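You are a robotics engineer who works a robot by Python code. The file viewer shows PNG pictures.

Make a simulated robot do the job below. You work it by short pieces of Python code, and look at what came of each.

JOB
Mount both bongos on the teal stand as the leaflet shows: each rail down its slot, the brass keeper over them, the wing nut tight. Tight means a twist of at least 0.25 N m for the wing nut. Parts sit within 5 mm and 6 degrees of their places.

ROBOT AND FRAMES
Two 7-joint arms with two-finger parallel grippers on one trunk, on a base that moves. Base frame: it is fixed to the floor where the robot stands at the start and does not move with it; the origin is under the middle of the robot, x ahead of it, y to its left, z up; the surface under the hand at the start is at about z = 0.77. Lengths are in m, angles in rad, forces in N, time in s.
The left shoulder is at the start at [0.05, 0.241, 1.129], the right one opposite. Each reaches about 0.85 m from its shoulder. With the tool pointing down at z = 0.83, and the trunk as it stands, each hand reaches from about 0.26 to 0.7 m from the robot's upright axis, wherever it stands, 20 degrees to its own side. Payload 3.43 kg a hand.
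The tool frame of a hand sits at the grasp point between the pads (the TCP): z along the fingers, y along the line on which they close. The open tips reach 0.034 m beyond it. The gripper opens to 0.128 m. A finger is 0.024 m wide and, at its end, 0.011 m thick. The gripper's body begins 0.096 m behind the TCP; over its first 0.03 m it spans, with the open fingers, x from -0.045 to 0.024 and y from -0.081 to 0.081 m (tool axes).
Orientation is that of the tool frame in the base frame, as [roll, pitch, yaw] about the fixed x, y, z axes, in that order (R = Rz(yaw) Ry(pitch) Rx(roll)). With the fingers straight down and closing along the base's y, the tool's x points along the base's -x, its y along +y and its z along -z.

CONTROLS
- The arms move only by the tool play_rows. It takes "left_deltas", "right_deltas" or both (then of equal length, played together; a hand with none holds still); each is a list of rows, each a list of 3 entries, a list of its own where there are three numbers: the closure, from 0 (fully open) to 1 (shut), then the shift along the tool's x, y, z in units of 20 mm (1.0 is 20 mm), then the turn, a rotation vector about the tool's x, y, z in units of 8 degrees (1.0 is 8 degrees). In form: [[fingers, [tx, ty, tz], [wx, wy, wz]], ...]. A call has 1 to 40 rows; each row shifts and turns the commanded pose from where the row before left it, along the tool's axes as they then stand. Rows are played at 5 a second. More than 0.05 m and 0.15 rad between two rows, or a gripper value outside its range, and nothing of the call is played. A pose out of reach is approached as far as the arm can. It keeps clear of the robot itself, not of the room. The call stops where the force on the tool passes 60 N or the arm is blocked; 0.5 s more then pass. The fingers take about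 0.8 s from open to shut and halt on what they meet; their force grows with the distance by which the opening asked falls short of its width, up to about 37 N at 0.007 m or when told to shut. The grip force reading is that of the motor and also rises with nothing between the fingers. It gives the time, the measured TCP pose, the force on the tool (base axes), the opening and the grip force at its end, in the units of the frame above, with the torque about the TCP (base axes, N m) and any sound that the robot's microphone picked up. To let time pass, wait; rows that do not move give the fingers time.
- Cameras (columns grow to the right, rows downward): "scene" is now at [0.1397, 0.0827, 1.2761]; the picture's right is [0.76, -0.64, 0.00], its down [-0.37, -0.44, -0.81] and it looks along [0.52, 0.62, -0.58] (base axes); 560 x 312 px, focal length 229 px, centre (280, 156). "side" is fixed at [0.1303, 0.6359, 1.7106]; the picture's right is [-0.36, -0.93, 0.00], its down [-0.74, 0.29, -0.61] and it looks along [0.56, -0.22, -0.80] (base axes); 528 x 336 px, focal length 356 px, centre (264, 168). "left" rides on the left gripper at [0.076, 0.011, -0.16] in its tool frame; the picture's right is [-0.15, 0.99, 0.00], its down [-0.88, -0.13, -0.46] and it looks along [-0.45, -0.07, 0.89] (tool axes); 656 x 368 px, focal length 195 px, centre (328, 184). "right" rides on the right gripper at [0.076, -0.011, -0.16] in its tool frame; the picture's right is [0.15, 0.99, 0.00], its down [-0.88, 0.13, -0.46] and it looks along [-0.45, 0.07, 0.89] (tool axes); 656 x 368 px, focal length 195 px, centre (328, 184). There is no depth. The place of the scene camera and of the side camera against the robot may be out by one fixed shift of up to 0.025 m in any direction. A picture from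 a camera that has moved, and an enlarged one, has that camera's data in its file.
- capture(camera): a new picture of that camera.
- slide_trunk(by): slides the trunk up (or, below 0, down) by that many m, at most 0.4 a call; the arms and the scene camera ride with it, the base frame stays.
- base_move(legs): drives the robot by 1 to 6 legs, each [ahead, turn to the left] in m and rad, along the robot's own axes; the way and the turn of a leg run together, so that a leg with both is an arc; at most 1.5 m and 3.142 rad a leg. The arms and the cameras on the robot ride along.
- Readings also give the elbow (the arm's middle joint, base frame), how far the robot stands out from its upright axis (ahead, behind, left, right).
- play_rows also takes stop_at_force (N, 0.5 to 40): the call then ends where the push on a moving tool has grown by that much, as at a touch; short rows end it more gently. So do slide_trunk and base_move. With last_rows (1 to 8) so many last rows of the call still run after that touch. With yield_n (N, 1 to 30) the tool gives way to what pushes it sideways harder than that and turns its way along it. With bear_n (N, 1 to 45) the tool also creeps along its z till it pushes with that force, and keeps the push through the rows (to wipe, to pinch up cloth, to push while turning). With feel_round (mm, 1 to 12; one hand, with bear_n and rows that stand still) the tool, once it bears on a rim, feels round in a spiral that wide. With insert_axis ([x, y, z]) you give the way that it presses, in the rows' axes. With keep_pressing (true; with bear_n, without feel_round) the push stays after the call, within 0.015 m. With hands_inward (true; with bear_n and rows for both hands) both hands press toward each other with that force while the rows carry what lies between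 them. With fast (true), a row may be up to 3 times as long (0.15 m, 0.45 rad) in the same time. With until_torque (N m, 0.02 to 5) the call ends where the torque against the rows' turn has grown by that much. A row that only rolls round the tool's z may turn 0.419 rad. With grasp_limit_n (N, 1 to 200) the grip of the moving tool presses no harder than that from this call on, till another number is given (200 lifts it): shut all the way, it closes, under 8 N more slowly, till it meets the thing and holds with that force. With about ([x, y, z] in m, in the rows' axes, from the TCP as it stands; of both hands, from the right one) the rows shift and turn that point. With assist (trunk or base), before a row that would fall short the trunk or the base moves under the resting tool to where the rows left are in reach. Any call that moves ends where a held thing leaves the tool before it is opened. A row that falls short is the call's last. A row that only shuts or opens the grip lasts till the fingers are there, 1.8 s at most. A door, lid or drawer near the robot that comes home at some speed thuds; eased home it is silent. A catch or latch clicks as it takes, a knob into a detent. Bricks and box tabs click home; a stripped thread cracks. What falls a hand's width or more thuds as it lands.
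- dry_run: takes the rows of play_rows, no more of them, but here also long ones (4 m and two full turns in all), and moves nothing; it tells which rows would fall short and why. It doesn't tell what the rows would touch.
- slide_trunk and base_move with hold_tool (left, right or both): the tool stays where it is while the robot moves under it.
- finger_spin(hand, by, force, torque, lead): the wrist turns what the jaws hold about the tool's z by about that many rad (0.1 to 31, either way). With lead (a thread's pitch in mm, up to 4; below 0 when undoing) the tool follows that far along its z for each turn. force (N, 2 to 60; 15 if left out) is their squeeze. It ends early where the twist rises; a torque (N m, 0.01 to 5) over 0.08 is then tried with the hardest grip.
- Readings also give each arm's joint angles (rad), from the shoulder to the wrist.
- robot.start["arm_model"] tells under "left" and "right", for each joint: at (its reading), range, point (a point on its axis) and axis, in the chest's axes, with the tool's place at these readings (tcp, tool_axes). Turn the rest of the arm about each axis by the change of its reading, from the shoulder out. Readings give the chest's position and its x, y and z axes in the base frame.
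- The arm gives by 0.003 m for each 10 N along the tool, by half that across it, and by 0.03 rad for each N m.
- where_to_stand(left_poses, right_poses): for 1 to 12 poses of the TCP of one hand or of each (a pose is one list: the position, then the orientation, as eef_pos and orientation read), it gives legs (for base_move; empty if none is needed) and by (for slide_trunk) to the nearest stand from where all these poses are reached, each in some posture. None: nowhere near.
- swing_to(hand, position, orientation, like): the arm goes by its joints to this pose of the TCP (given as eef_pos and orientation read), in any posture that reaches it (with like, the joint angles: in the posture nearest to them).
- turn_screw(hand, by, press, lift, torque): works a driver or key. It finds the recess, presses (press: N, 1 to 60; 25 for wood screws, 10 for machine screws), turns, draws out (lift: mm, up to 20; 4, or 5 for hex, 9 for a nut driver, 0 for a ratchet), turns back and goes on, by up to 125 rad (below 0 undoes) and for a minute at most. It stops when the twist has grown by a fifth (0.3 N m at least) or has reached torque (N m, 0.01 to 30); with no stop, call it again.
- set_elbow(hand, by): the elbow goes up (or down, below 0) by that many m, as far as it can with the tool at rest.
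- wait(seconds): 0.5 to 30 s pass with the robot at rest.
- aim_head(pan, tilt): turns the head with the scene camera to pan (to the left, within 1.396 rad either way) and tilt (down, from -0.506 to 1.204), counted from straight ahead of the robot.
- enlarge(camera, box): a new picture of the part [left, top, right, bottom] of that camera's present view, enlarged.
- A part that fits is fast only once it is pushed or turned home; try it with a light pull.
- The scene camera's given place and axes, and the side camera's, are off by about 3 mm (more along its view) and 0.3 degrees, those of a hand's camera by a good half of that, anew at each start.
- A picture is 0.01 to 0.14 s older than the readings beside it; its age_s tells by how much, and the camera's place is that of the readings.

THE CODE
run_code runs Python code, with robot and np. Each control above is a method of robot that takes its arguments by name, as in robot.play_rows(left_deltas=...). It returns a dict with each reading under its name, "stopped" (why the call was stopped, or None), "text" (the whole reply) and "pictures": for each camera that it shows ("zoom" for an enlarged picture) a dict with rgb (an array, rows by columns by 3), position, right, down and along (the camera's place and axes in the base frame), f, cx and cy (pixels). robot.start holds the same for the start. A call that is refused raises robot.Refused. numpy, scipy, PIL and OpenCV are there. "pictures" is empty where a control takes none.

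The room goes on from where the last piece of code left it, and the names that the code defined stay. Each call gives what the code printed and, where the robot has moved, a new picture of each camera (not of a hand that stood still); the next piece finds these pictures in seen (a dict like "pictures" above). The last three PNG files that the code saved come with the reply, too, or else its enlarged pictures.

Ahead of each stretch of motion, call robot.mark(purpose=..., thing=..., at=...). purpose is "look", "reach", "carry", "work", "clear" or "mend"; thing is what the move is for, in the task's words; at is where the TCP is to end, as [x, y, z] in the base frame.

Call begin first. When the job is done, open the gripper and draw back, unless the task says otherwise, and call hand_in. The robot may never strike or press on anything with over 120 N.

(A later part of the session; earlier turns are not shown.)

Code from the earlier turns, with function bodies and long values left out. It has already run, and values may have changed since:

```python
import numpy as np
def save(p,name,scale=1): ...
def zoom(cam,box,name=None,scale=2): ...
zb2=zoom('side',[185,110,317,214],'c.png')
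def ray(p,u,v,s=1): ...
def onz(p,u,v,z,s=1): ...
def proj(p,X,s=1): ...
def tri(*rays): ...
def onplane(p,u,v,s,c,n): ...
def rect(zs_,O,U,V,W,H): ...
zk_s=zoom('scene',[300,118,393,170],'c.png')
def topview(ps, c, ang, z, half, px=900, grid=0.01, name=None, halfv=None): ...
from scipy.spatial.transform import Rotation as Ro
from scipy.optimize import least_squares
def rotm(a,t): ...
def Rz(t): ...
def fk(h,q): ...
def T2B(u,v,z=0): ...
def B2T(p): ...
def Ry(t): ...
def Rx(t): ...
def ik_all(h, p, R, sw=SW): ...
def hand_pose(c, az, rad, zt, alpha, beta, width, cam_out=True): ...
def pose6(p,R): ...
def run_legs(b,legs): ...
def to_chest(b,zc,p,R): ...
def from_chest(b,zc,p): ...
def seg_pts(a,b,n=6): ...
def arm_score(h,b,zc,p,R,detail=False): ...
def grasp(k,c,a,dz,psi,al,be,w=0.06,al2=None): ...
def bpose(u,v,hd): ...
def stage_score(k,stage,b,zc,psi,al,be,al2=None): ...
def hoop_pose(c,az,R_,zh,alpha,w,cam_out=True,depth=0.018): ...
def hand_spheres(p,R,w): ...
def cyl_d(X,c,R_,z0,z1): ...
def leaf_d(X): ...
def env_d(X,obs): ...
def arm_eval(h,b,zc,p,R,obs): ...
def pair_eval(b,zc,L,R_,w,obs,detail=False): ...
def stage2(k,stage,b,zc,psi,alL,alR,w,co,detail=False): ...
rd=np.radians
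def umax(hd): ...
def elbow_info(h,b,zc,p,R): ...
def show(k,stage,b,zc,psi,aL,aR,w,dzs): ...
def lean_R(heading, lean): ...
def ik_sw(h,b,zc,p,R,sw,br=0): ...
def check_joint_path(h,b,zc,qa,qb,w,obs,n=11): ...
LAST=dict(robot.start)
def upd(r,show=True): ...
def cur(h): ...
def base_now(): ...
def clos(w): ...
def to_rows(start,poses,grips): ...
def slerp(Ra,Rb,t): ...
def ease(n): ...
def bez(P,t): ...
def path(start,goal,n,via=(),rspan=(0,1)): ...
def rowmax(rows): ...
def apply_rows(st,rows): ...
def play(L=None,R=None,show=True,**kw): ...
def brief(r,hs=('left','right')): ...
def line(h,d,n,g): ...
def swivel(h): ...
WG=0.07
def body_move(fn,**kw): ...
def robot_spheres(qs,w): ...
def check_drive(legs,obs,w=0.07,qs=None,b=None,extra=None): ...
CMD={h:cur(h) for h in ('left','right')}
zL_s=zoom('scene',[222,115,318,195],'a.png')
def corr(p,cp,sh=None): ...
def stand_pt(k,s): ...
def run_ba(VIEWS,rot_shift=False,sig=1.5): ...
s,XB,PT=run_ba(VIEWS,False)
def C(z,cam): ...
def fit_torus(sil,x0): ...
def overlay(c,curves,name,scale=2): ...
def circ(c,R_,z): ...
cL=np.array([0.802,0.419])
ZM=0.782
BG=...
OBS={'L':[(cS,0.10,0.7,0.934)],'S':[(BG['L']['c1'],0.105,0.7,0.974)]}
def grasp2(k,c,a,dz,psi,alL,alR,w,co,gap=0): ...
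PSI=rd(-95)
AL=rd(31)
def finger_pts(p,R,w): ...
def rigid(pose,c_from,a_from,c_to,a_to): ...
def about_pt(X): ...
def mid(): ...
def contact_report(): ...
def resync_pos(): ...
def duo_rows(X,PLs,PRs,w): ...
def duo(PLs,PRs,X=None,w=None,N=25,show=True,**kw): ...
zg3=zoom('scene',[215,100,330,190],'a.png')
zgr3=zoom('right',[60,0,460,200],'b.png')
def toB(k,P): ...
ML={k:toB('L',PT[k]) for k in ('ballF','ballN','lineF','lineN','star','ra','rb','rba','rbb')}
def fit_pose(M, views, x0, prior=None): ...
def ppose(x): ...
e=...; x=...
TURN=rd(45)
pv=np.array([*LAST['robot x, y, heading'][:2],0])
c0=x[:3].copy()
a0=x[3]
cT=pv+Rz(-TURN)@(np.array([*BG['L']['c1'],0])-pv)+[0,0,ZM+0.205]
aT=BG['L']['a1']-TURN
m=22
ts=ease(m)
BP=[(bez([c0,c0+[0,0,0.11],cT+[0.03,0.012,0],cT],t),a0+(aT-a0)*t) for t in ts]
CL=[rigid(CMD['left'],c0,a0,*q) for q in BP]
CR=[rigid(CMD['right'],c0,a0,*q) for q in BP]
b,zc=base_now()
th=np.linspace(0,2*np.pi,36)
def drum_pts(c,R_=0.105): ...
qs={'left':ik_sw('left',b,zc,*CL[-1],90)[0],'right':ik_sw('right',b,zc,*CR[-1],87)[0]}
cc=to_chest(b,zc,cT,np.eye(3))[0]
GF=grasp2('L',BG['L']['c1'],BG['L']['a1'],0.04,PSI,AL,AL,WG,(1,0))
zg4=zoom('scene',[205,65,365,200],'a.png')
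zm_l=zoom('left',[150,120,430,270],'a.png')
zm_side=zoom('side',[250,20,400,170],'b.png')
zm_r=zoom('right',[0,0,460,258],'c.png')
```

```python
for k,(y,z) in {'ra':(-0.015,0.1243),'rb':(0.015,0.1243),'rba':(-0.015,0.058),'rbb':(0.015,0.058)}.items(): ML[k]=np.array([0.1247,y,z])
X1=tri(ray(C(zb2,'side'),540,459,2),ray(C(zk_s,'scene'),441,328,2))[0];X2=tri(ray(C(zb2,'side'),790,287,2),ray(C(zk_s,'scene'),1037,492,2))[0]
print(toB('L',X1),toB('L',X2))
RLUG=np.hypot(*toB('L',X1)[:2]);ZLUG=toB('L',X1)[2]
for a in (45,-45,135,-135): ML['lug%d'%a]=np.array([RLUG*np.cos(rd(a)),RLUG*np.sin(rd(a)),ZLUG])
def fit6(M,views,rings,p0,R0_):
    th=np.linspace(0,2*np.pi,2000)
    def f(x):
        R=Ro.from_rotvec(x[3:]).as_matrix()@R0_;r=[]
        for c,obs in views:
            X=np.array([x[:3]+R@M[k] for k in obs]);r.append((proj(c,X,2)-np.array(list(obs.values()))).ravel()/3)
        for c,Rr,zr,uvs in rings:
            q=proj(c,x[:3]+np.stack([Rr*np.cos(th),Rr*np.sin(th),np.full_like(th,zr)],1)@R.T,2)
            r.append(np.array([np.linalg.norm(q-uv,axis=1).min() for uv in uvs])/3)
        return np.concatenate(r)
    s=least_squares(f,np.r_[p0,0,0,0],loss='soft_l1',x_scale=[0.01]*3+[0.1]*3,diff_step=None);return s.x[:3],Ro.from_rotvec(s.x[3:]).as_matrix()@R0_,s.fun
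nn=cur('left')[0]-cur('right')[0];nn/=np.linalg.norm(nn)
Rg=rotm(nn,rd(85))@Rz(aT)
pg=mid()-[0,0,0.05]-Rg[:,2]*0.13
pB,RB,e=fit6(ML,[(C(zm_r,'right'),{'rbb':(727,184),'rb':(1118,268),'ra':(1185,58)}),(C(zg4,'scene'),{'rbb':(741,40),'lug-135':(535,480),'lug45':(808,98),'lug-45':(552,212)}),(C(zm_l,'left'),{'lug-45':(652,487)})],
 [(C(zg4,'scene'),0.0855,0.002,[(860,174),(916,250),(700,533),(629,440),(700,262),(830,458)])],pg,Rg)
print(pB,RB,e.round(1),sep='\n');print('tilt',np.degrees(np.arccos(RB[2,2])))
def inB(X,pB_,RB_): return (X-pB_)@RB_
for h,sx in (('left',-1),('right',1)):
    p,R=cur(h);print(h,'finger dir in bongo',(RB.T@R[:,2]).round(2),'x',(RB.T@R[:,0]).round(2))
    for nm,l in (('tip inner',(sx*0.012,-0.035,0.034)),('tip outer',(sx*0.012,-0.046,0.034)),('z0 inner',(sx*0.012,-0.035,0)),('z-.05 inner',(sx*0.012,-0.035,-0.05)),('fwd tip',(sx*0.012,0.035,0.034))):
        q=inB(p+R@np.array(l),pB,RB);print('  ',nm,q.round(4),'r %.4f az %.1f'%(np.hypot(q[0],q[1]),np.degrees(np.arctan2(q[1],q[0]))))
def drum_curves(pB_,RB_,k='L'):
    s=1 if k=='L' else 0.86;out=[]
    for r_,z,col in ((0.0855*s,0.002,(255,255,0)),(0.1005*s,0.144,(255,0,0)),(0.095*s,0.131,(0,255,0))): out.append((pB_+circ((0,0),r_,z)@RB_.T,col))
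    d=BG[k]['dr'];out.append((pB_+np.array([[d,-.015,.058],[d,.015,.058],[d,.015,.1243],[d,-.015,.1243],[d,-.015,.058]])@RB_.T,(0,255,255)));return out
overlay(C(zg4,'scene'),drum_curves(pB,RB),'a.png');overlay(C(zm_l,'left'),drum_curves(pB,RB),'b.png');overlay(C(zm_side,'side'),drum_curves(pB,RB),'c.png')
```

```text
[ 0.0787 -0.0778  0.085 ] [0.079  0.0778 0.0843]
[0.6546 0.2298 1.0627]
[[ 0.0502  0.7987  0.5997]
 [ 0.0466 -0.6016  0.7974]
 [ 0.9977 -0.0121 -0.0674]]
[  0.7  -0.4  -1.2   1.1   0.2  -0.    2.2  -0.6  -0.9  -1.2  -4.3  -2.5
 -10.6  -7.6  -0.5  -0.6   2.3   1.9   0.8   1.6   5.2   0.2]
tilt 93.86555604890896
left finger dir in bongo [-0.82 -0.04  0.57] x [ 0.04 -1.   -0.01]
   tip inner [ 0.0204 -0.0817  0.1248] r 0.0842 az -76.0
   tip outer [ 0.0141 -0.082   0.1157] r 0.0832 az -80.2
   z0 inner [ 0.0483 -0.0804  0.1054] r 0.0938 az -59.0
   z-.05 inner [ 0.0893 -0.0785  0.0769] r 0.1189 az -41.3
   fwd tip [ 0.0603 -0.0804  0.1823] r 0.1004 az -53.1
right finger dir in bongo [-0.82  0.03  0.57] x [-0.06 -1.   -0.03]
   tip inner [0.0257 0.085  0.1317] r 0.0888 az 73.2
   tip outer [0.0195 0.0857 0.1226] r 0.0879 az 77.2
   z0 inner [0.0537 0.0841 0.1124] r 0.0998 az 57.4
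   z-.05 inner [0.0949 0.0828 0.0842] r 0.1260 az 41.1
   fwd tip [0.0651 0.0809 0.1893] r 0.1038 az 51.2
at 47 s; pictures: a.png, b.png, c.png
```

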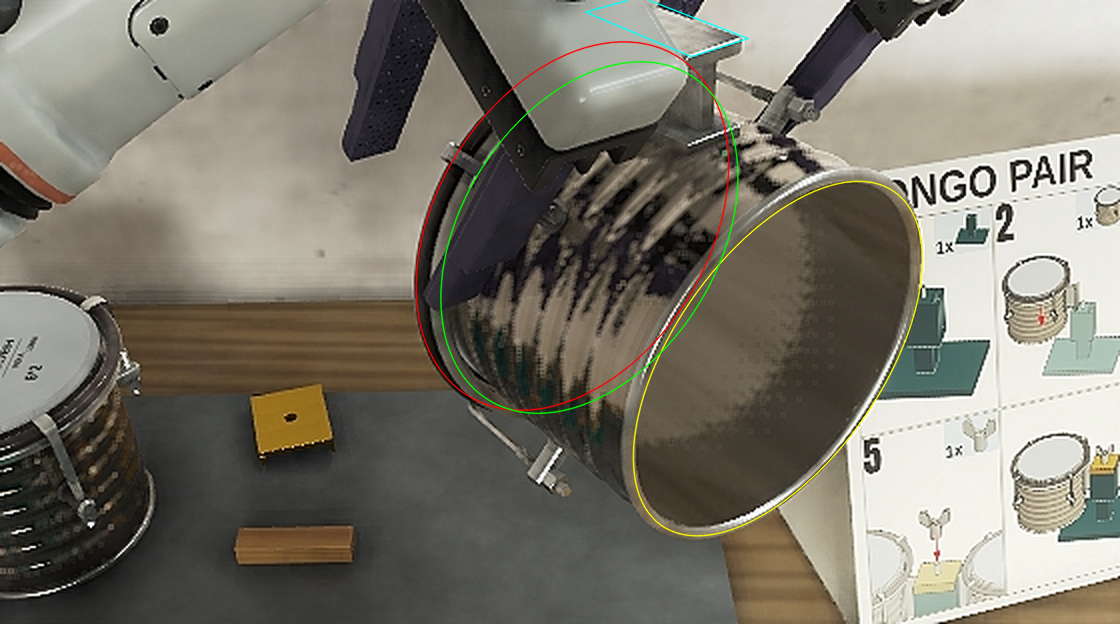

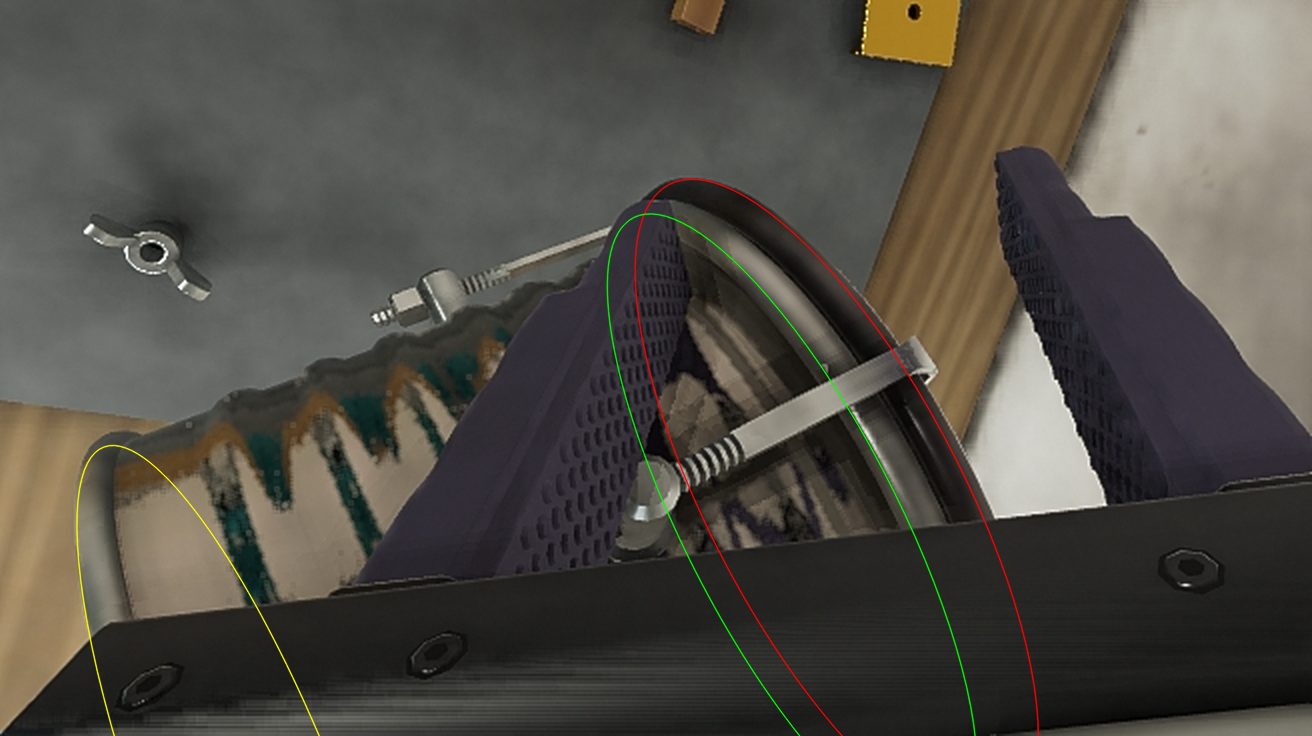

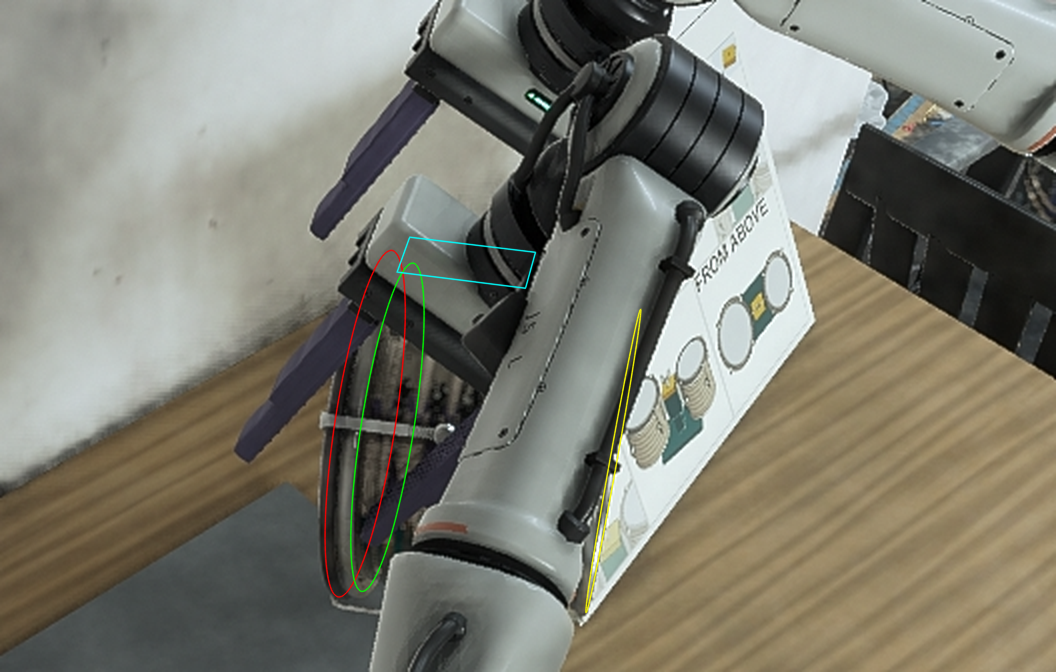

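```python
cs=C(zL_s,'scene')
print('bar right end',B2T(onz(cs,328,557,ZM,2)),B2T(onz(cs,328,497,ZM+0.018,2)),'left',B2T(onz(cs,133,560,ZM,2)))
cl=C(zm_l,'left');NUT2=onz(cl,152,252,ZM+0.026,2)[:2];print('nut',NUT2,B2T(NUT2),B2T(onz(cl,95,226,ZM+0.047,2)),B2T(onz(cl,197,290,ZM+0.047,2)))
BAR=np.array([onz(cs,328,540,ZM+0.009,2)*(1-t)+onz(cs,133,540,ZM+0.009,2)*t for t in np.linspace(0,1,6)])
def tips():
    return [cur(h)[0]+cur(h)[1]@np.array([sx*0.012,-0.04,0.03]) for h,sx in (('left',-1),('right',1))]
tl,tr=tips();piv=(tl+tr)/2;nn=(tl-tr)/np.linalg.norm(tl-tr);print('pivot',piv,B2T(piv),nn,inB(piv,pB,RB))
nh=np.array([nn[0],nn[1],0]);nh/=np.linalg.norm(nh)
def drum_cloud(pB_,RB_):
    P=[np.stack([r_*np.cos(th),r_*np.sin(th),np.full_like(th,z)],1) for r_,z in ((0.088,0),(0.086,0.04),(0.086,0.09),(0.1005,0.135),(0.1005,0.152))]
    P+=[np.array([[0.083*a,0.083*b_,z] for a in(1,-1) for b_ in (1,-1) for z in (0.066,0.085)]),np.array([[0.125,y,z] for y in(-.015,.015) for z in (0.058,0.124)])]
    return pB_+np.concatenate(P)@RB_.T
def small_d(X):
    return min((np.linalg.norm(X[:,None]-BAR[None],axis=-1)-0.013).min(),cyl_d(X,NUT2,0.026,0.7,0.83).min())
def move_rigid(pose,P0,P1,Rr): return P1+Rr@(pose[0]-P0),Rr@pose[1]
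b,zc=base_now()
P1=T2B(0.825,0.185,0.962)
for f,ang in ((0.5,0),(1,0),(1,15),(1,35),(1,53),(1,66)):
    Rr=rotm(nh,-rd(ang));Pn=piv+(P1-piv)*f
    d=move_rigid((pB,RB),piv,Pn,Rr);Lh=move_rigid(cur('left'),piv,Pn,Rr);Rh=move_rigid(cur('right'),piv,Pn,Rr);Xc=drum_cloud(*d)
    hs=[hand_spheres(*h,WG) for h in (Lh,Rh)]
    print(f,ang,'tilt %.0f low %.3f drum env %.3f small %.3f'%(np.degrees(np.arccos(d[1][2,2])),Xc[:,2].min()-ZM,env_d(Xc,OBS['L']).min(),small_d(Xc)),'hands env %.3f low %.3f'%(min((env_d(X,OBS['L'])-r_).min() for X,r_ in hs),min((X[:,2]-r_).min() for X,r_ in hs)))
    print('    ',elbow_info('left',b,zc,*Lh));print('    ',elbow_info('right',b,zc,*Rh))
```

```text
bar right end [0.8226 0.2515 0.782 ] [0.8397 0.2514 0.8   ] left [0.8219 0.3319 0.782 ]
nut [0.5833 0.2648] [0.6366 0.0716 0.    ] [0.6183 0.0818 0.829 ] [0.6551 0.0653 0.829 ]
pivot [0.7303 0.327  1.0779] [0.7956 0.0853 1.0779] [-0.824   0.5663 -0.0172] [0.0235 0.0018 0.1218]
0.5 0 tilt 94 low 0.113 drum env 0.102 small 0.094 hands env 0.096 low 1.010
     d0.514 sw   65.. 135 wall first 0.250 worst 0.233 q [ 1.54  0.15 -1.37  1.28  0.94 -1.84 -0.01]
     d0.571 sw   -5.. 135 wall first 0.676 worst 0.676 q [ 1.24 -0.12 -0.22  0.86  0.33 -1.57  1.26]
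1 0 tilt 94 low 0.055 drum env 0.106 small 0.044 hands env 0.099 low 0.953
     d0.506 sw   -5.. 135 wall first 0.370 worst 0.196 q [ 0.9  -0.19 -0.37  1.32 -0.32 -1.93 -0.76]
     d0.596 sw   -5.. 135 wall first 0.657 worst 0.657 q [ 1.27 -0.22 -0.25  0.58  0.3  -1.33  1.27]
1 15 tilt 79 low 0.047 drum env 0.098 small 0.048 hands env 0.096 low 0.951
     d0.478 sw    0.. 135 wall first 0.369 worst 0.205 q [ 0.77 -0.16 -0.54  1.48 -0.5  -1.86 -0.69]
     d0.540 sw   -5.. 135 wall first 0.672 worst 0.672 q [ 0.96 -0.1  -0.29  1.11  0.37 -1.27  1.3 ]
1 35 tilt 59 low 0.022 drum env 0.085 small 0.057 hands env 0.085 low 0.948
     d0.465 sw    0.. 135 wall first 0.370 worst 0.228 q [ 0.59 -0.16 -0.69  1.54 -0.86 -1.69 -0.58]
     d0.492 sw   -5.. 135 wall first 0.694 worst 0.694 q [ 0.67 -0.01 -0.28  1.4   0.49 -0.94  1.24]
1 53 tilt 41 low 0.015 drum env 0.076 small 0.030 hands env 0.071 low 0.927
     d0.480 sw   -5.. 135 wall first 0.375 worst 0.253 q [ 0.43 -0.18 -0.74  1.47 -1.26 -1.49 -0.4 ]
     d0.486 sw   -5.. 135 wall first 0.709 worst 0.709 q [ 0.49  0.04 -0.27  1.43  0.81 -0.53  0.95]
1 66 tilt 28 low 0.020 drum env 0.074 small 0.006 hands env 0.061 low 0.893
     d0.505 sw   -5..  60 wall first 0.369 worst 0.265 q [ 0.38 -0.17 -0.77  1.33 -1.52 -1.44 -0.19]
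     d0.505 sw   -5.. 135 wall first 0.714 worst 0.714 q [ 0.42  0.05 -0.27  1.33  1.63 -0.33  0.13]
at 47 s; pictures: none, as the robot has not moved
```

```python
P1=T2B(0.815,0.175,0.962)
m=18;ts=ease(m);s0={h:CMD[h] for h in CMD}
def seq(P0,P1,a0,a1,ts,ax,rs=(0,1)):
    out={h:[] for h in CMD}
    for t in ts:
        Rr=rotm(ax,-rd(a0+(a1-a0)*np.clip((t-rs[0])/(rs[1]-rs[0]),0,1)))
        for h in CMD: out[h].append(move_rigid(CMD[h],P0,P0+(P1-P0)*t,Rr))
    return out['left'],out['right']
A,B=seq(piv,P1,0,15,ts,nh,(0.4,1))
A2,B2=seq(piv,P1,0,70,ease(30),nh,(0.3,1))
print(robot.dry_run(left_deltas=to_rows(CMD['left'],A2,[clos(WG)]*30),right_deltas=to_rows(CMD['right'],B2,[clos(WG)]*30))['text'])
robot.mark(purpose='mend',thing='large bongo (set it upright again)',at=list(map(float,A[-1][0])))
r=duo(A,B,X=piv,N=30)
print(swivel('left'),swivel('right'));tl,tr=tips();print('pivot',B2T((tl+tr)/2),np.linalg.norm(tl-tr))
zm_l2=zoom('left',[150,120,430,270],'a.png');zm_r2=zoom('right',[0,0,460,258],'b.png');zm_s2=zoom('scene',[190,90,350,225],'c.png')
```

```text
every row is in reach
time: 50.7
left_eef_pos: [0.6498, 0.4748, 1.0081]
left_orientation: [2.345, -0.065, 2.502]
left_force: [-24.4, 17.4, -5.3]
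left_wrist_torque: [0.52, 0.71, -0.81]
left_gripper_width: 0.0706
left_grip_force: 3.8
left_joint angles: [1.276, 0.204, -1.332, 1.487, 0.461, -1.887, 0.012]
left_elbow: [0.3541, 0.5497, 1.1353]
right_eef_pos: [0.8034, 0.3704, 1.0125]
right_orientation: [2.35, 0.048, 2.523]
right_force: [24.7, -17.7, -4.4]
right_wrist_torque: [-0.53, -0.68, 0.77]
right_gripper_width: 0.0708
right_grip_force: 1.5
right_joint angles: [1.328, 0.344, -1.281, 1.189, 1.059, -0.908, 1.813]
right_elbow: [0.5605, -0.0281, 1.1562]
left joints allow a turn about the tool's z of: [3.491, -3.665]
right joints allow a turn about the tool's z of: [1.745, -4.887]
robot x, y, heading: [0.1291, 0.1607, 0.345]
chest position: [0.1272, 0.1631, 1.2208]
stops so far: 1
left meas-cmd [ 0.0009 -0.0013 -0.0028] rot [ 1.57  2.73 -0.5 ]
right meas-cmd [ 0.0016  0.0002 -0.0009] rot [-1.96 -1.66 -0.16]
left F tool [29.6 -5.6  4.6] T tool [-0.05  0.04  1.19] contact y,z ~ -0.0404 0.0013
right F tool [-30.1  -4.2   4. ] T tool [ 0.   -0.06 -1.15] contact y,z ~ -0.0383 0.0019
sum F [ 0.3 -0.3 -9.7]
(np.float64(72.0), np.float64(0.4761212736964402)) (np.float64(73.0), np.float64(0.5277797160428409))
pivot [0.8159 0.1738 0.9601] 0.16756207392044659
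at 51 s; pictures: scene, right, left, side, a.png, b.png, c.png
```

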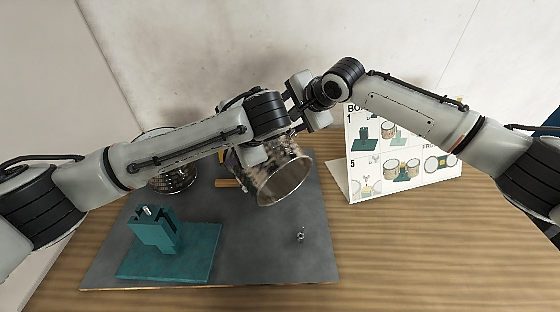

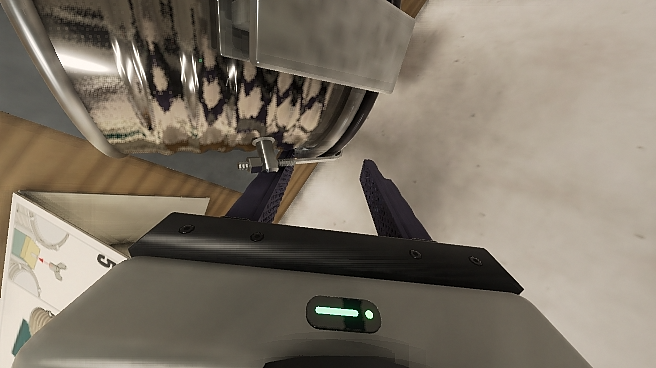

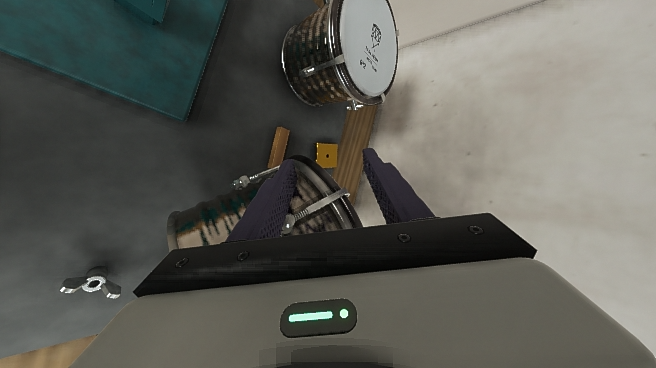

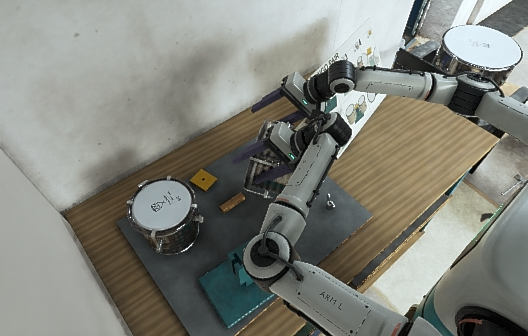

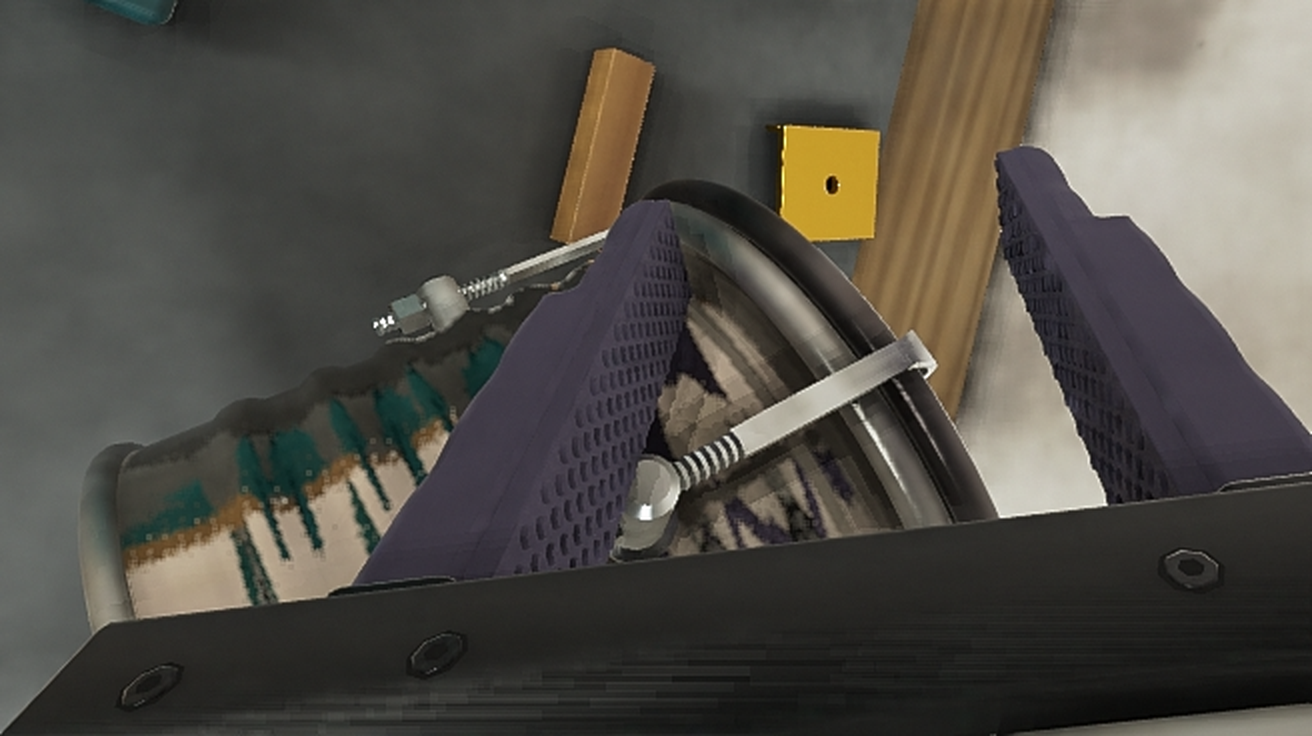

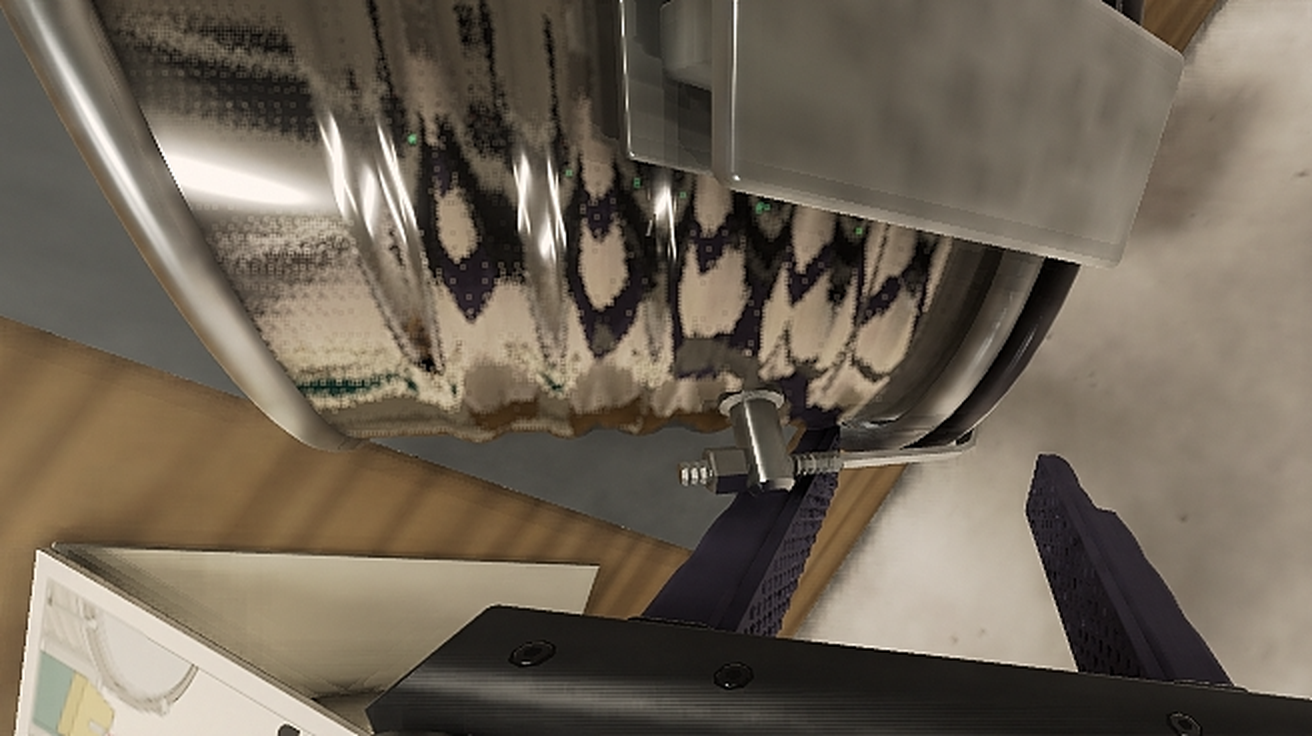

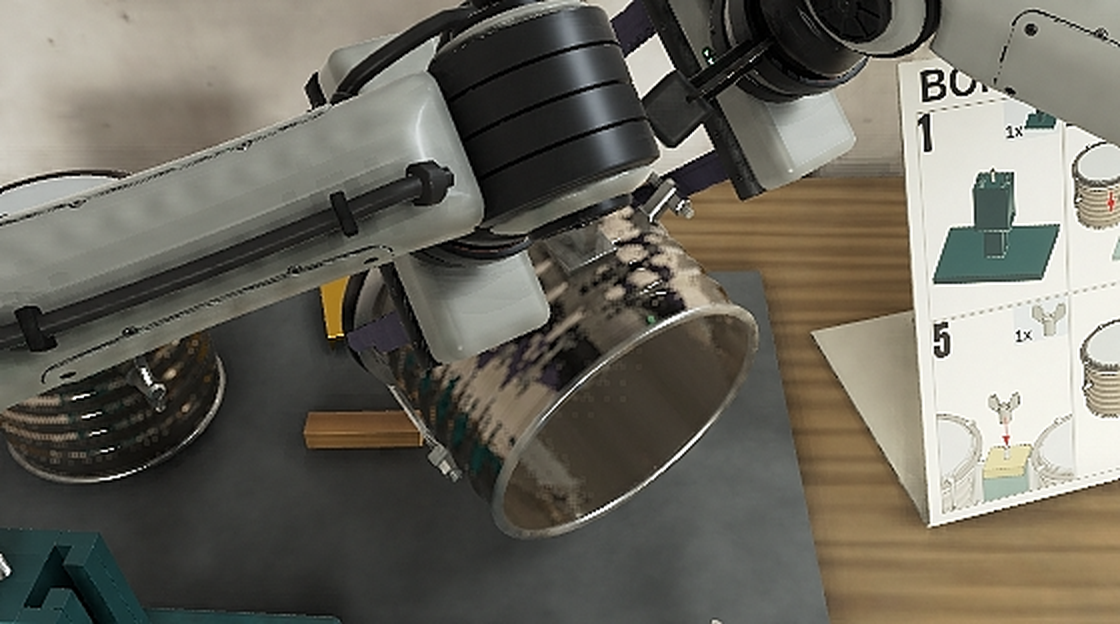

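```python
# bongo pose riding with the hands
def hands_frame(pl,pr):
    a=pl[0]-pr[0];a/=np.linalg.norm(a);z=pl[1][:,2]+pr[1][:,2];z-=a*(z@a);z/=np.linalg.norm(z)
    return (pl[0]+pr[0])/2,np.stack([a,np.cross(z,a),z],1)
HF0=hands_frame((np.array([0.6652,0.3951,1.1233]),Ro.from_euler('xyz',[2.602,-0.056,2.499]).as_matrix()),(np.array([0.8184,0.2897,1.1259]),Ro.from_euler('xyz',[2.609,0.041,2.534]).as_matrix()))
REL=(HF0[1].T@(pB-HF0[0]),HF0[1].T@RB)
def drum_now():
    p,R=hands_frame(cur('left'),cur('right'));return p+R@REL[0],R@REL[1]
d0=drum_now();print('tilt',np.degrees(np.arccos(d0[1][2,2])),'side tilt',np.degrees(d0[1][2,1]))
tl,tr=tips();piv=(tl+tr)/2;nn=(tl-tr)/np.linalg.norm(tl-tr);nh=nn*[1,1,0];nh/=np.linalg.norm(nh);print(nn)
m=18;ts=ease(m);A=[];B=[];b,zc=base_now()
for t in ts:
    Rr=rotm(nh,-rd(57)*t);Pn=piv+np.array([0,0,-0.014])*max(0,(t-0.6)/0.4)
    A.append(move_rigid(CMD['left'],piv,Pn,Rr));B.append(move_rigid(CMD['right'],piv,Pn,Rr))
    d=move_rigid(d0,piv,Pn,Rr);Xc=drum_cloud(*d);hs=[hand_spheres(*h,WG) for h in (A[-1],B[-1])]
    print('tilt %.0f low %.3f small %.3f'%(np.degrees(np.arccos(d[1][2,2])),Xc[:,2].min()-ZM,small_d(Xc)),'hands env %.3f low %.3f nut %.3f'%(min((env_d(X,OBS['L'])-r_).min() for X,r_ in hs),min((X[:,2]-r_).min() for X,r_ in hs),min((cyl_d(X,NUT2,0.026,0.7,0.83)-r_).min() for X,r_ in hs)))
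for h,P,sw in (('left',A[-1],72),('right',B[-1],73)):
    print(elbow_info(h,b,zc,*P))
    for s_ in (30,50,sw):
        q,mg=ik_sw(h,b,zc,*P,s_);print(s_,q.round(2),B2T(from_chest(b,zc,fk(h,q)[2][3])))
print(robot.dry_run(left_deltas=to_rows(CMD['left'],A,[clos(WG)]*m),right_deltas=to_rows(CMD['right'],B,[clos(WG)]*m))['text'])
```

```text
tilt 79.09278205297663 side tilt -0.7133945093455779
[-0.8278  0.5603 -0.0274]
tilt 78 low 0.044 small 0.050 hands env 0.093 low 0.948 nut 0.198
tilt 76 low 0.040 small 0.050 hands env 0.092 low 0.947 nut 0.193
tilt 73 low 0.037 small 0.052 hands env 0.091 low 0.947 nut 0.187
tilt 70 low 0.032 small 0.054 hands env 0.089 low 0.947 nut 0.180
tilt 67 low 0.028 small 0.057 hands env 0.088 low 0.946 nut 0.171
tilt 63 low 0.024 small 0.062 hands env 0.086 low 0.946 nut 0.162
tilt 59 low 0.020 small 0.060 hands env 0.083 low 0.945 nut 0.151
tilt 55 low 0.017 small 0.058 hands env 0.080 low 0.945 nut 0.140
tilt 51 low 0.015 small 0.053 hands env 0.076 low 0.944 nut 0.129
tilt 46 low 0.014 small 0.047 hands env 0.072 low 0.939 nut 0.117
tilt 42 low 0.011 small 0.041 hands env 0.068 low 0.926 nut 0.105
tilt 38 low 0.009 small 0.035 hands env 0.063 low 0.913 nut 0.092
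tilt 34 low 0.008 small 0.026 hands env 0.059 low 0.900 nut 0.081
tilt 31 low 0.008 small 0.017 hands env 0.055 low 0.889 nut 0.071
tilt 28 low 0.008 small 0.010 hands env 0.052 low 0.880 nut 0.063
tilt 26 low 0.008 small 0.004 hands env 0.050 low 0.872 nut 0.057
tilt 24 low 0.009 small 0.001 hands env 0.049 low 0.865 nut 0.053
tilt 22 low 0.009 small -0.000 hands env 0.048 low 0.860 nut 0.049
d0.522 sw   -5..  65 wall first 0.364 worst 0.275 q [ 0.35 -0.16 -0.81  1.23 -1.65 -1.43 -0.02]
30 [ 0.51 -0.05 -1.08  1.23 -1.37 -1.63 -0.01] [0.3739 0.3305 0.9559]
50 [ 0.7   0.02 -1.37  1.23 -1.08 -1.83  0.06] [0.4163 0.3506 0.9852]
72 [ 0.91  0.03 -1.69  1.23 -0.71 -2.    0.21] [0.4584 0.3543 1.0291]
d0.523 sw   -5.. 135 wall first 0.721 worst 0.721 q [ 0.39  0.06 -0.25  1.22  2.22 -0.45 -0.44]
30 [ 0.47  0.24 -0.55  1.22  2.92 -0.34 -0.89] [ 0.383  -0.1816  0.9574]
50 [ 0.6   0.39 -0.88  1.22 -2.54 -0.38 -1.46] [ 0.4085 -0.2204  0.9866]
73 [ 0.82  0.49 -1.31  1.22 -1.93 -0.56 -1.78] [ 0.4436 -0.2457  1.0325]
every row is in reach
at 51 s; pictures: scene, side
```

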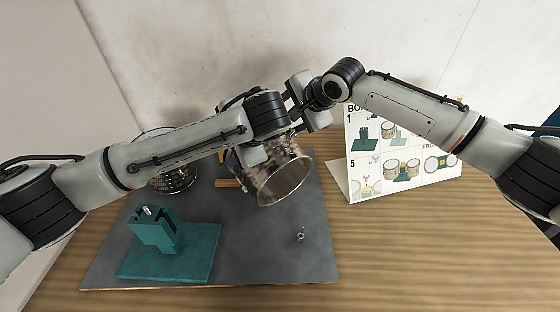

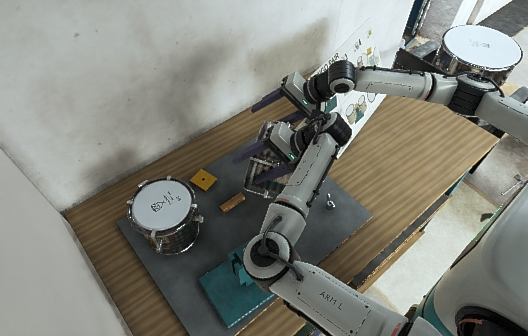

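```python
av=np.cross(nh,[0,0,1.]);print(av)
A=[];B=[]
for t in ts:
    Rr=rotm(nh,-rd(57)*t);Pn=piv+np.array([0,0,-0.012])*max(0,(t-0.65)/0.35)-av*0.02*t
    A.append(move_rigid(CMD['left'],piv,Pn,Rr));B.append(move_rigid(CMD['right'],piv,Pn,Rr))
r=duo(A,B,X=piv,N=30)
print(swivel('left'),swivel('right'));tl,tr=tips();print('pivot',B2T((tl+tr)/2),np.linalg.norm(tl-tr))
d0=drum_now();print('tilt',np.degrees(np.arccos(d0[1][2,2])),'side tilt',np.degrees(d0[1][2,1]),'low',drum_cloud(*d0)[:,2].min()-ZM)
zm_l3=zoom('left',[150,120,430,270],'a.png');zm_r3=zoom('right',[0,0,460,258],'b.png');zm_s3=zoom('side',[190,110,350,240])
overlay(C(zm_s3,'side'),drum_curves(*d0),'c.png');
```

```text
[ 0.5605  0.8281 -0.    ]
time: 54.7
left_eef_pos: [0.6187, 0.4279, 0.9774]
left_orientation: [1.421, -0.091, 2.562]
left_force: [-26.5, 19.1, -7.6]
left_wrist_torque: [0.69, 1.04, 0.26]
left_gripper_width: 0.0711
left_grip_force: 4.8
left_joint angles: [0.948, -0.005, -1.712, 1.265, -0.597, -2.051, 0.155]
left_elbow: [0.3301, 0.4736, 1.0396]
left hand out of reach, approached as far as the arm can: row 16 (row 16: joint 2, 3, 6 at its end (1 is at the shoulder); short by 0.001 m and 0.0 rad)
right_eef_pos: [0.767, 0.3186, 0.9841]
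right_orientation: [1.431, 0.025, 2.487]
right_force: [26.3, -19.0, -2.1]
right_wrist_torque: [-1.09, -0.62, -0.46]
right_gripper_width: 0.0709
right_grip_force: 1.8
right_joint angles: [0.438, 0.347, -0.614, 1.408, -0.04, 0.131, 2.11]
right_elbow: [0.4182, -0.0892, 0.9623]
left joints allow a turn about the tool's z of: [3.84, -1.92]
right joints allow a turn about the tool's z of: [1.92, -6.109]
robot x, y, heading: [0.1291, 0.1607, 0.345]
chest position: [0.126, 0.1618, 1.2213]
stops so far: 1
left meas-cmd [ 0.0044  0.0056 -0.0027] rot [-1.88  5.09  1.77]
right meas-cmd [0.0011 0.0036 0.002 ] rot [-5.37  1.09 -2.56]
left F tool [ 31.8 -10.6  -0.1] T tool [0.02 0.07 1.27] contact y,z ~ -0.04 0.0022
right F tool [-32.4  -3.    0.5] T tool [ 0.5  -0.28 -1.21] contact y,z ~ -0.0373 0.0087
sum F [-0.2  0.1 -9.7]
(np.float64(73.0), np.float64(0.5156787572145963)) (np.float64(36.0), np.float64(0.4908908172227082))
pivot [0.8023 0.1632 0.9449] 0.16718079581801165
tilt 26.360541196313687 side tilt -0.7640314361992049 low 0.00453392760300797
at 55 s; pictures: scene, right, left, side, a.png, b.png, c.png
```

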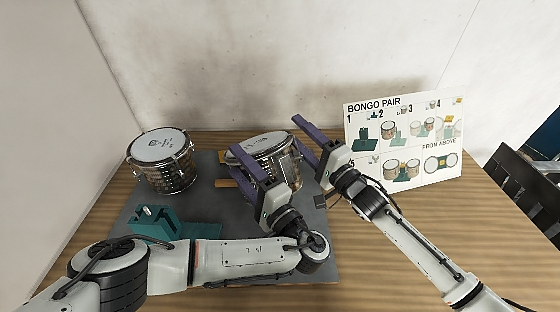

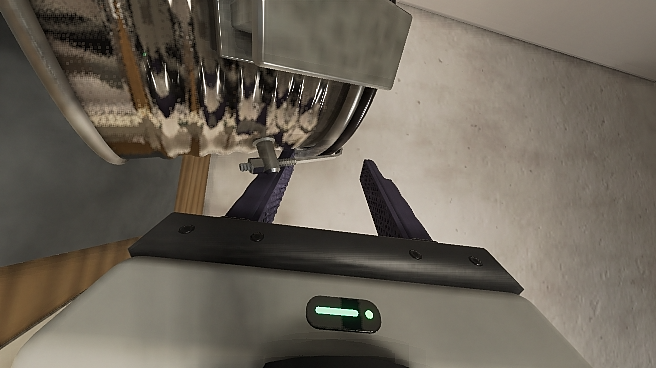

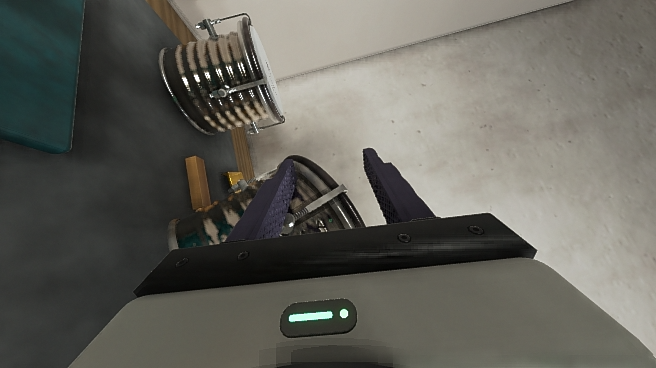

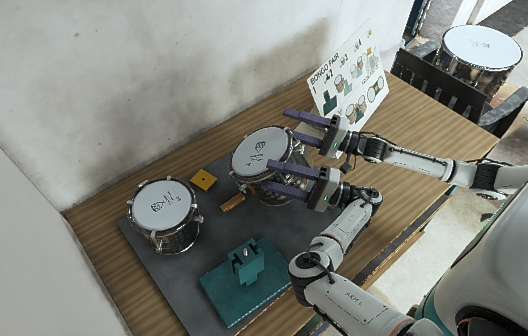

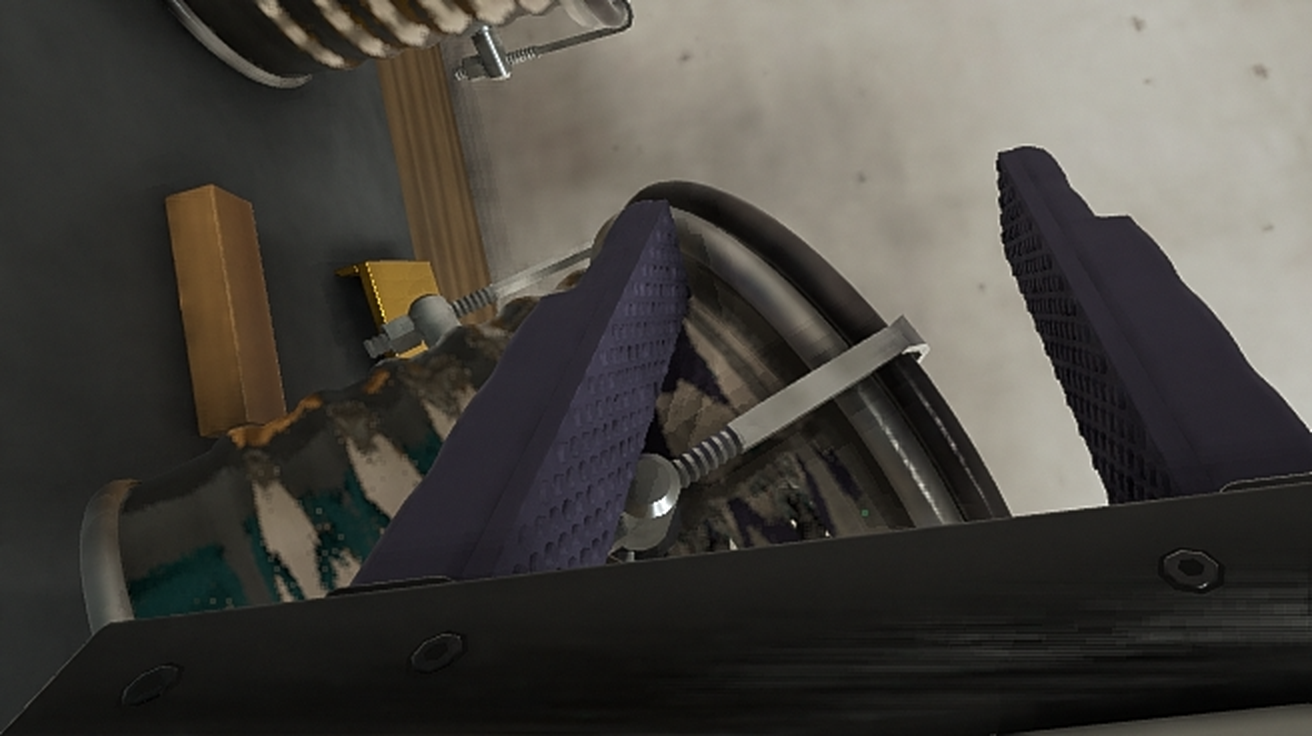

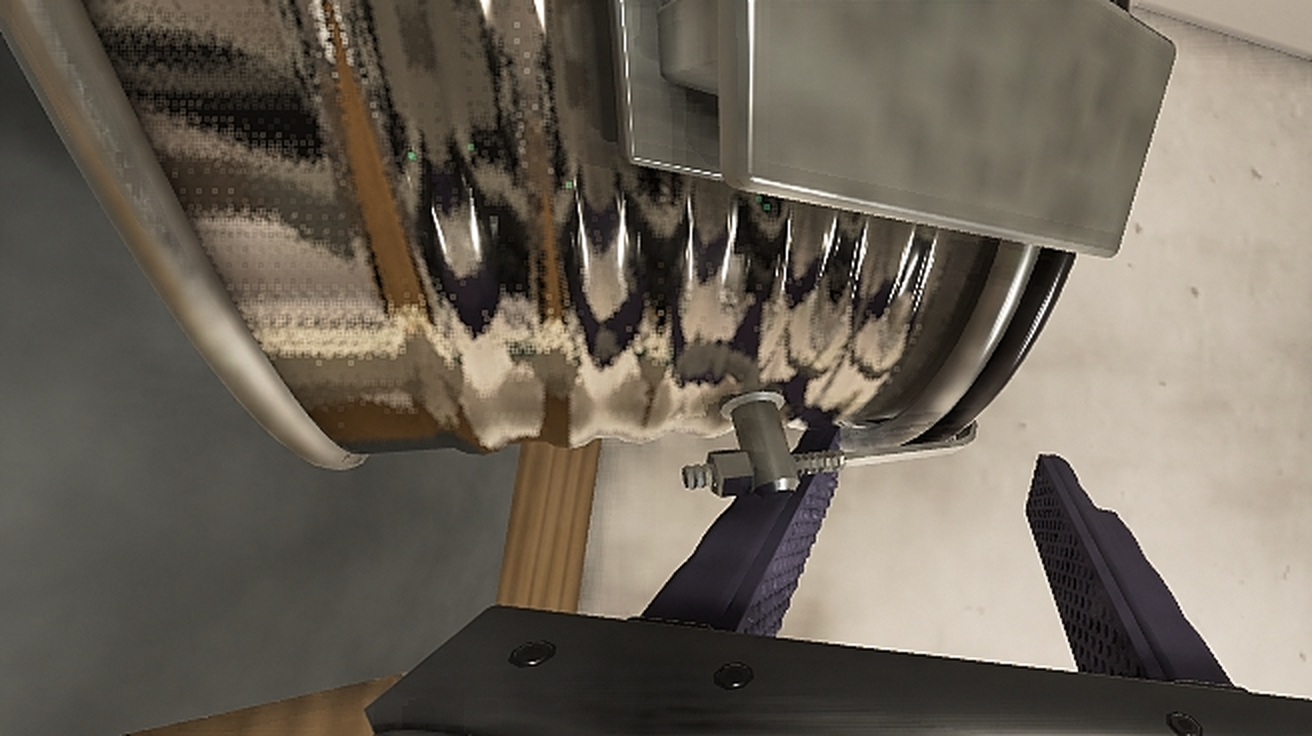

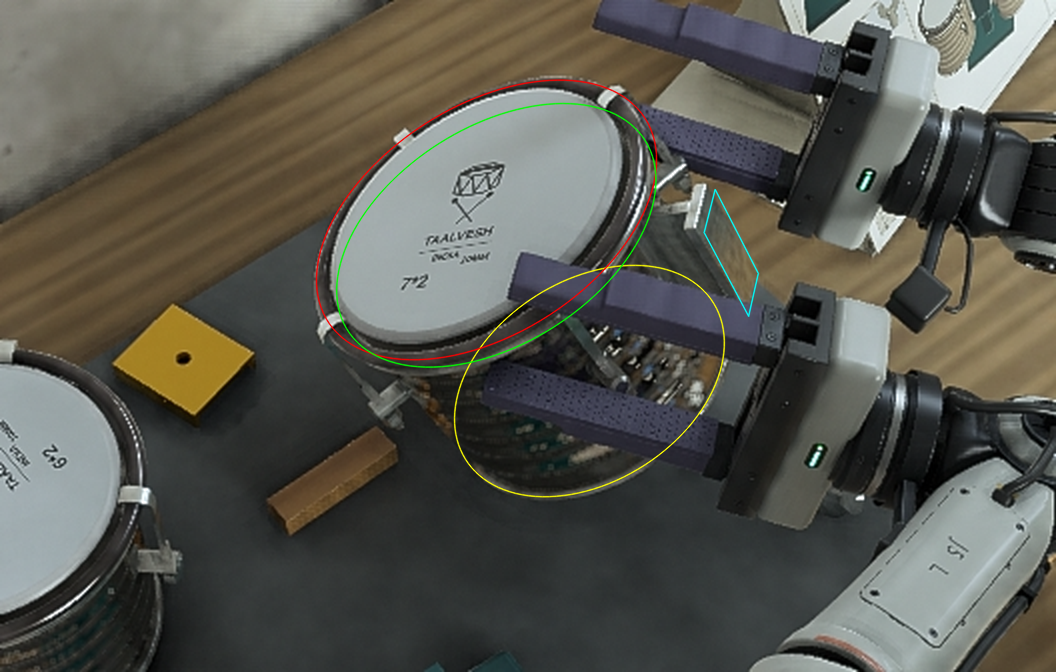

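```python
CMD['left']=(cur('left')[0],A[15][1]);CMD['right']=(cur('right')[0],B[15][1])
r=upd(robot.set_elbow(hand='left',by=-0.075),False);brief(r);contact_report();print(swivel('left'),swivel('right'))
tl,tr=tips();print('pivot',B2T((tl+tr)/2),np.linalg.norm(tl-tr))
zm_l3=zoom('left',[150,120,430,270],'a.png');zm_s3=zoom('side',[190,110,350,240],'b.png');zm_c3=zoom('scene',[205,115,335,215],'c.png')
```

```text
time: 56.0
left_eef_pos: [0.6161, 0.4254, 0.977]
left_orientation: [1.418, -0.083, 2.57]
left_force: [-24.7, 18.2, -6.3]
left_wrist_torque: [0.65, 0.97, 0.31]
left_gripper_width: 0.071
left_grip_force: 4.8
left_joint angles: [0.503, -0.087, -1.084, 1.26, -1.326, -1.677, -0.112]
left_elbow: [0.2501, 0.4165, 0.9579]
right_eef_pos: [0.7668, 0.3191, 0.9855]
right_orientation: [1.433, 0.028, 2.496]
right_force: [24.5, -18.0, -3.4]
right_wrist_torque: [-1.12, -0.62, -0.28]
right_gripper_width: 0.0709
right_grip_force: 2.0
right_joint angles: [0.445, 0.356, -0.625, 1.408, -0.038, 0.133, 2.117]
right_elbow: [0.4226, -0.0877, 0.9638]
robot x, y, heading: [0.1291, 0.1607, 0.345]
chest position: [0.1258, 0.1618, 1.2211]
stops so far: 1
left meas-cmd [-0.0026 -0.0025 -0.0004] rot [0.78 2.79 2.12]
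right meas-cmd [-0.0002  0.0005  0.0014] rot [-2.84 -0.92 -1.98]
left F tool [30.  -9.   0.6] T tool [0.   0.13 1.2 ] contact y,z ~ -0.04 0.0043
right F tool [-30.3  -4.3  -0.2] T tool [ 0.53 -0.1  -1.19] contact y,z ~ -0.0394 0.0034
sum F [-0.2  0.2 -9.7]
(np.float64(28.0), np.float64(0.5165077984657496)) (np.float64(37.0), np.float64(0.4908912214878232))
pivot [0.8006 0.1628 0.9454] 0.16721665140657693
at 56 s; pictures: scene, side, a.png, b.png, c.png
```

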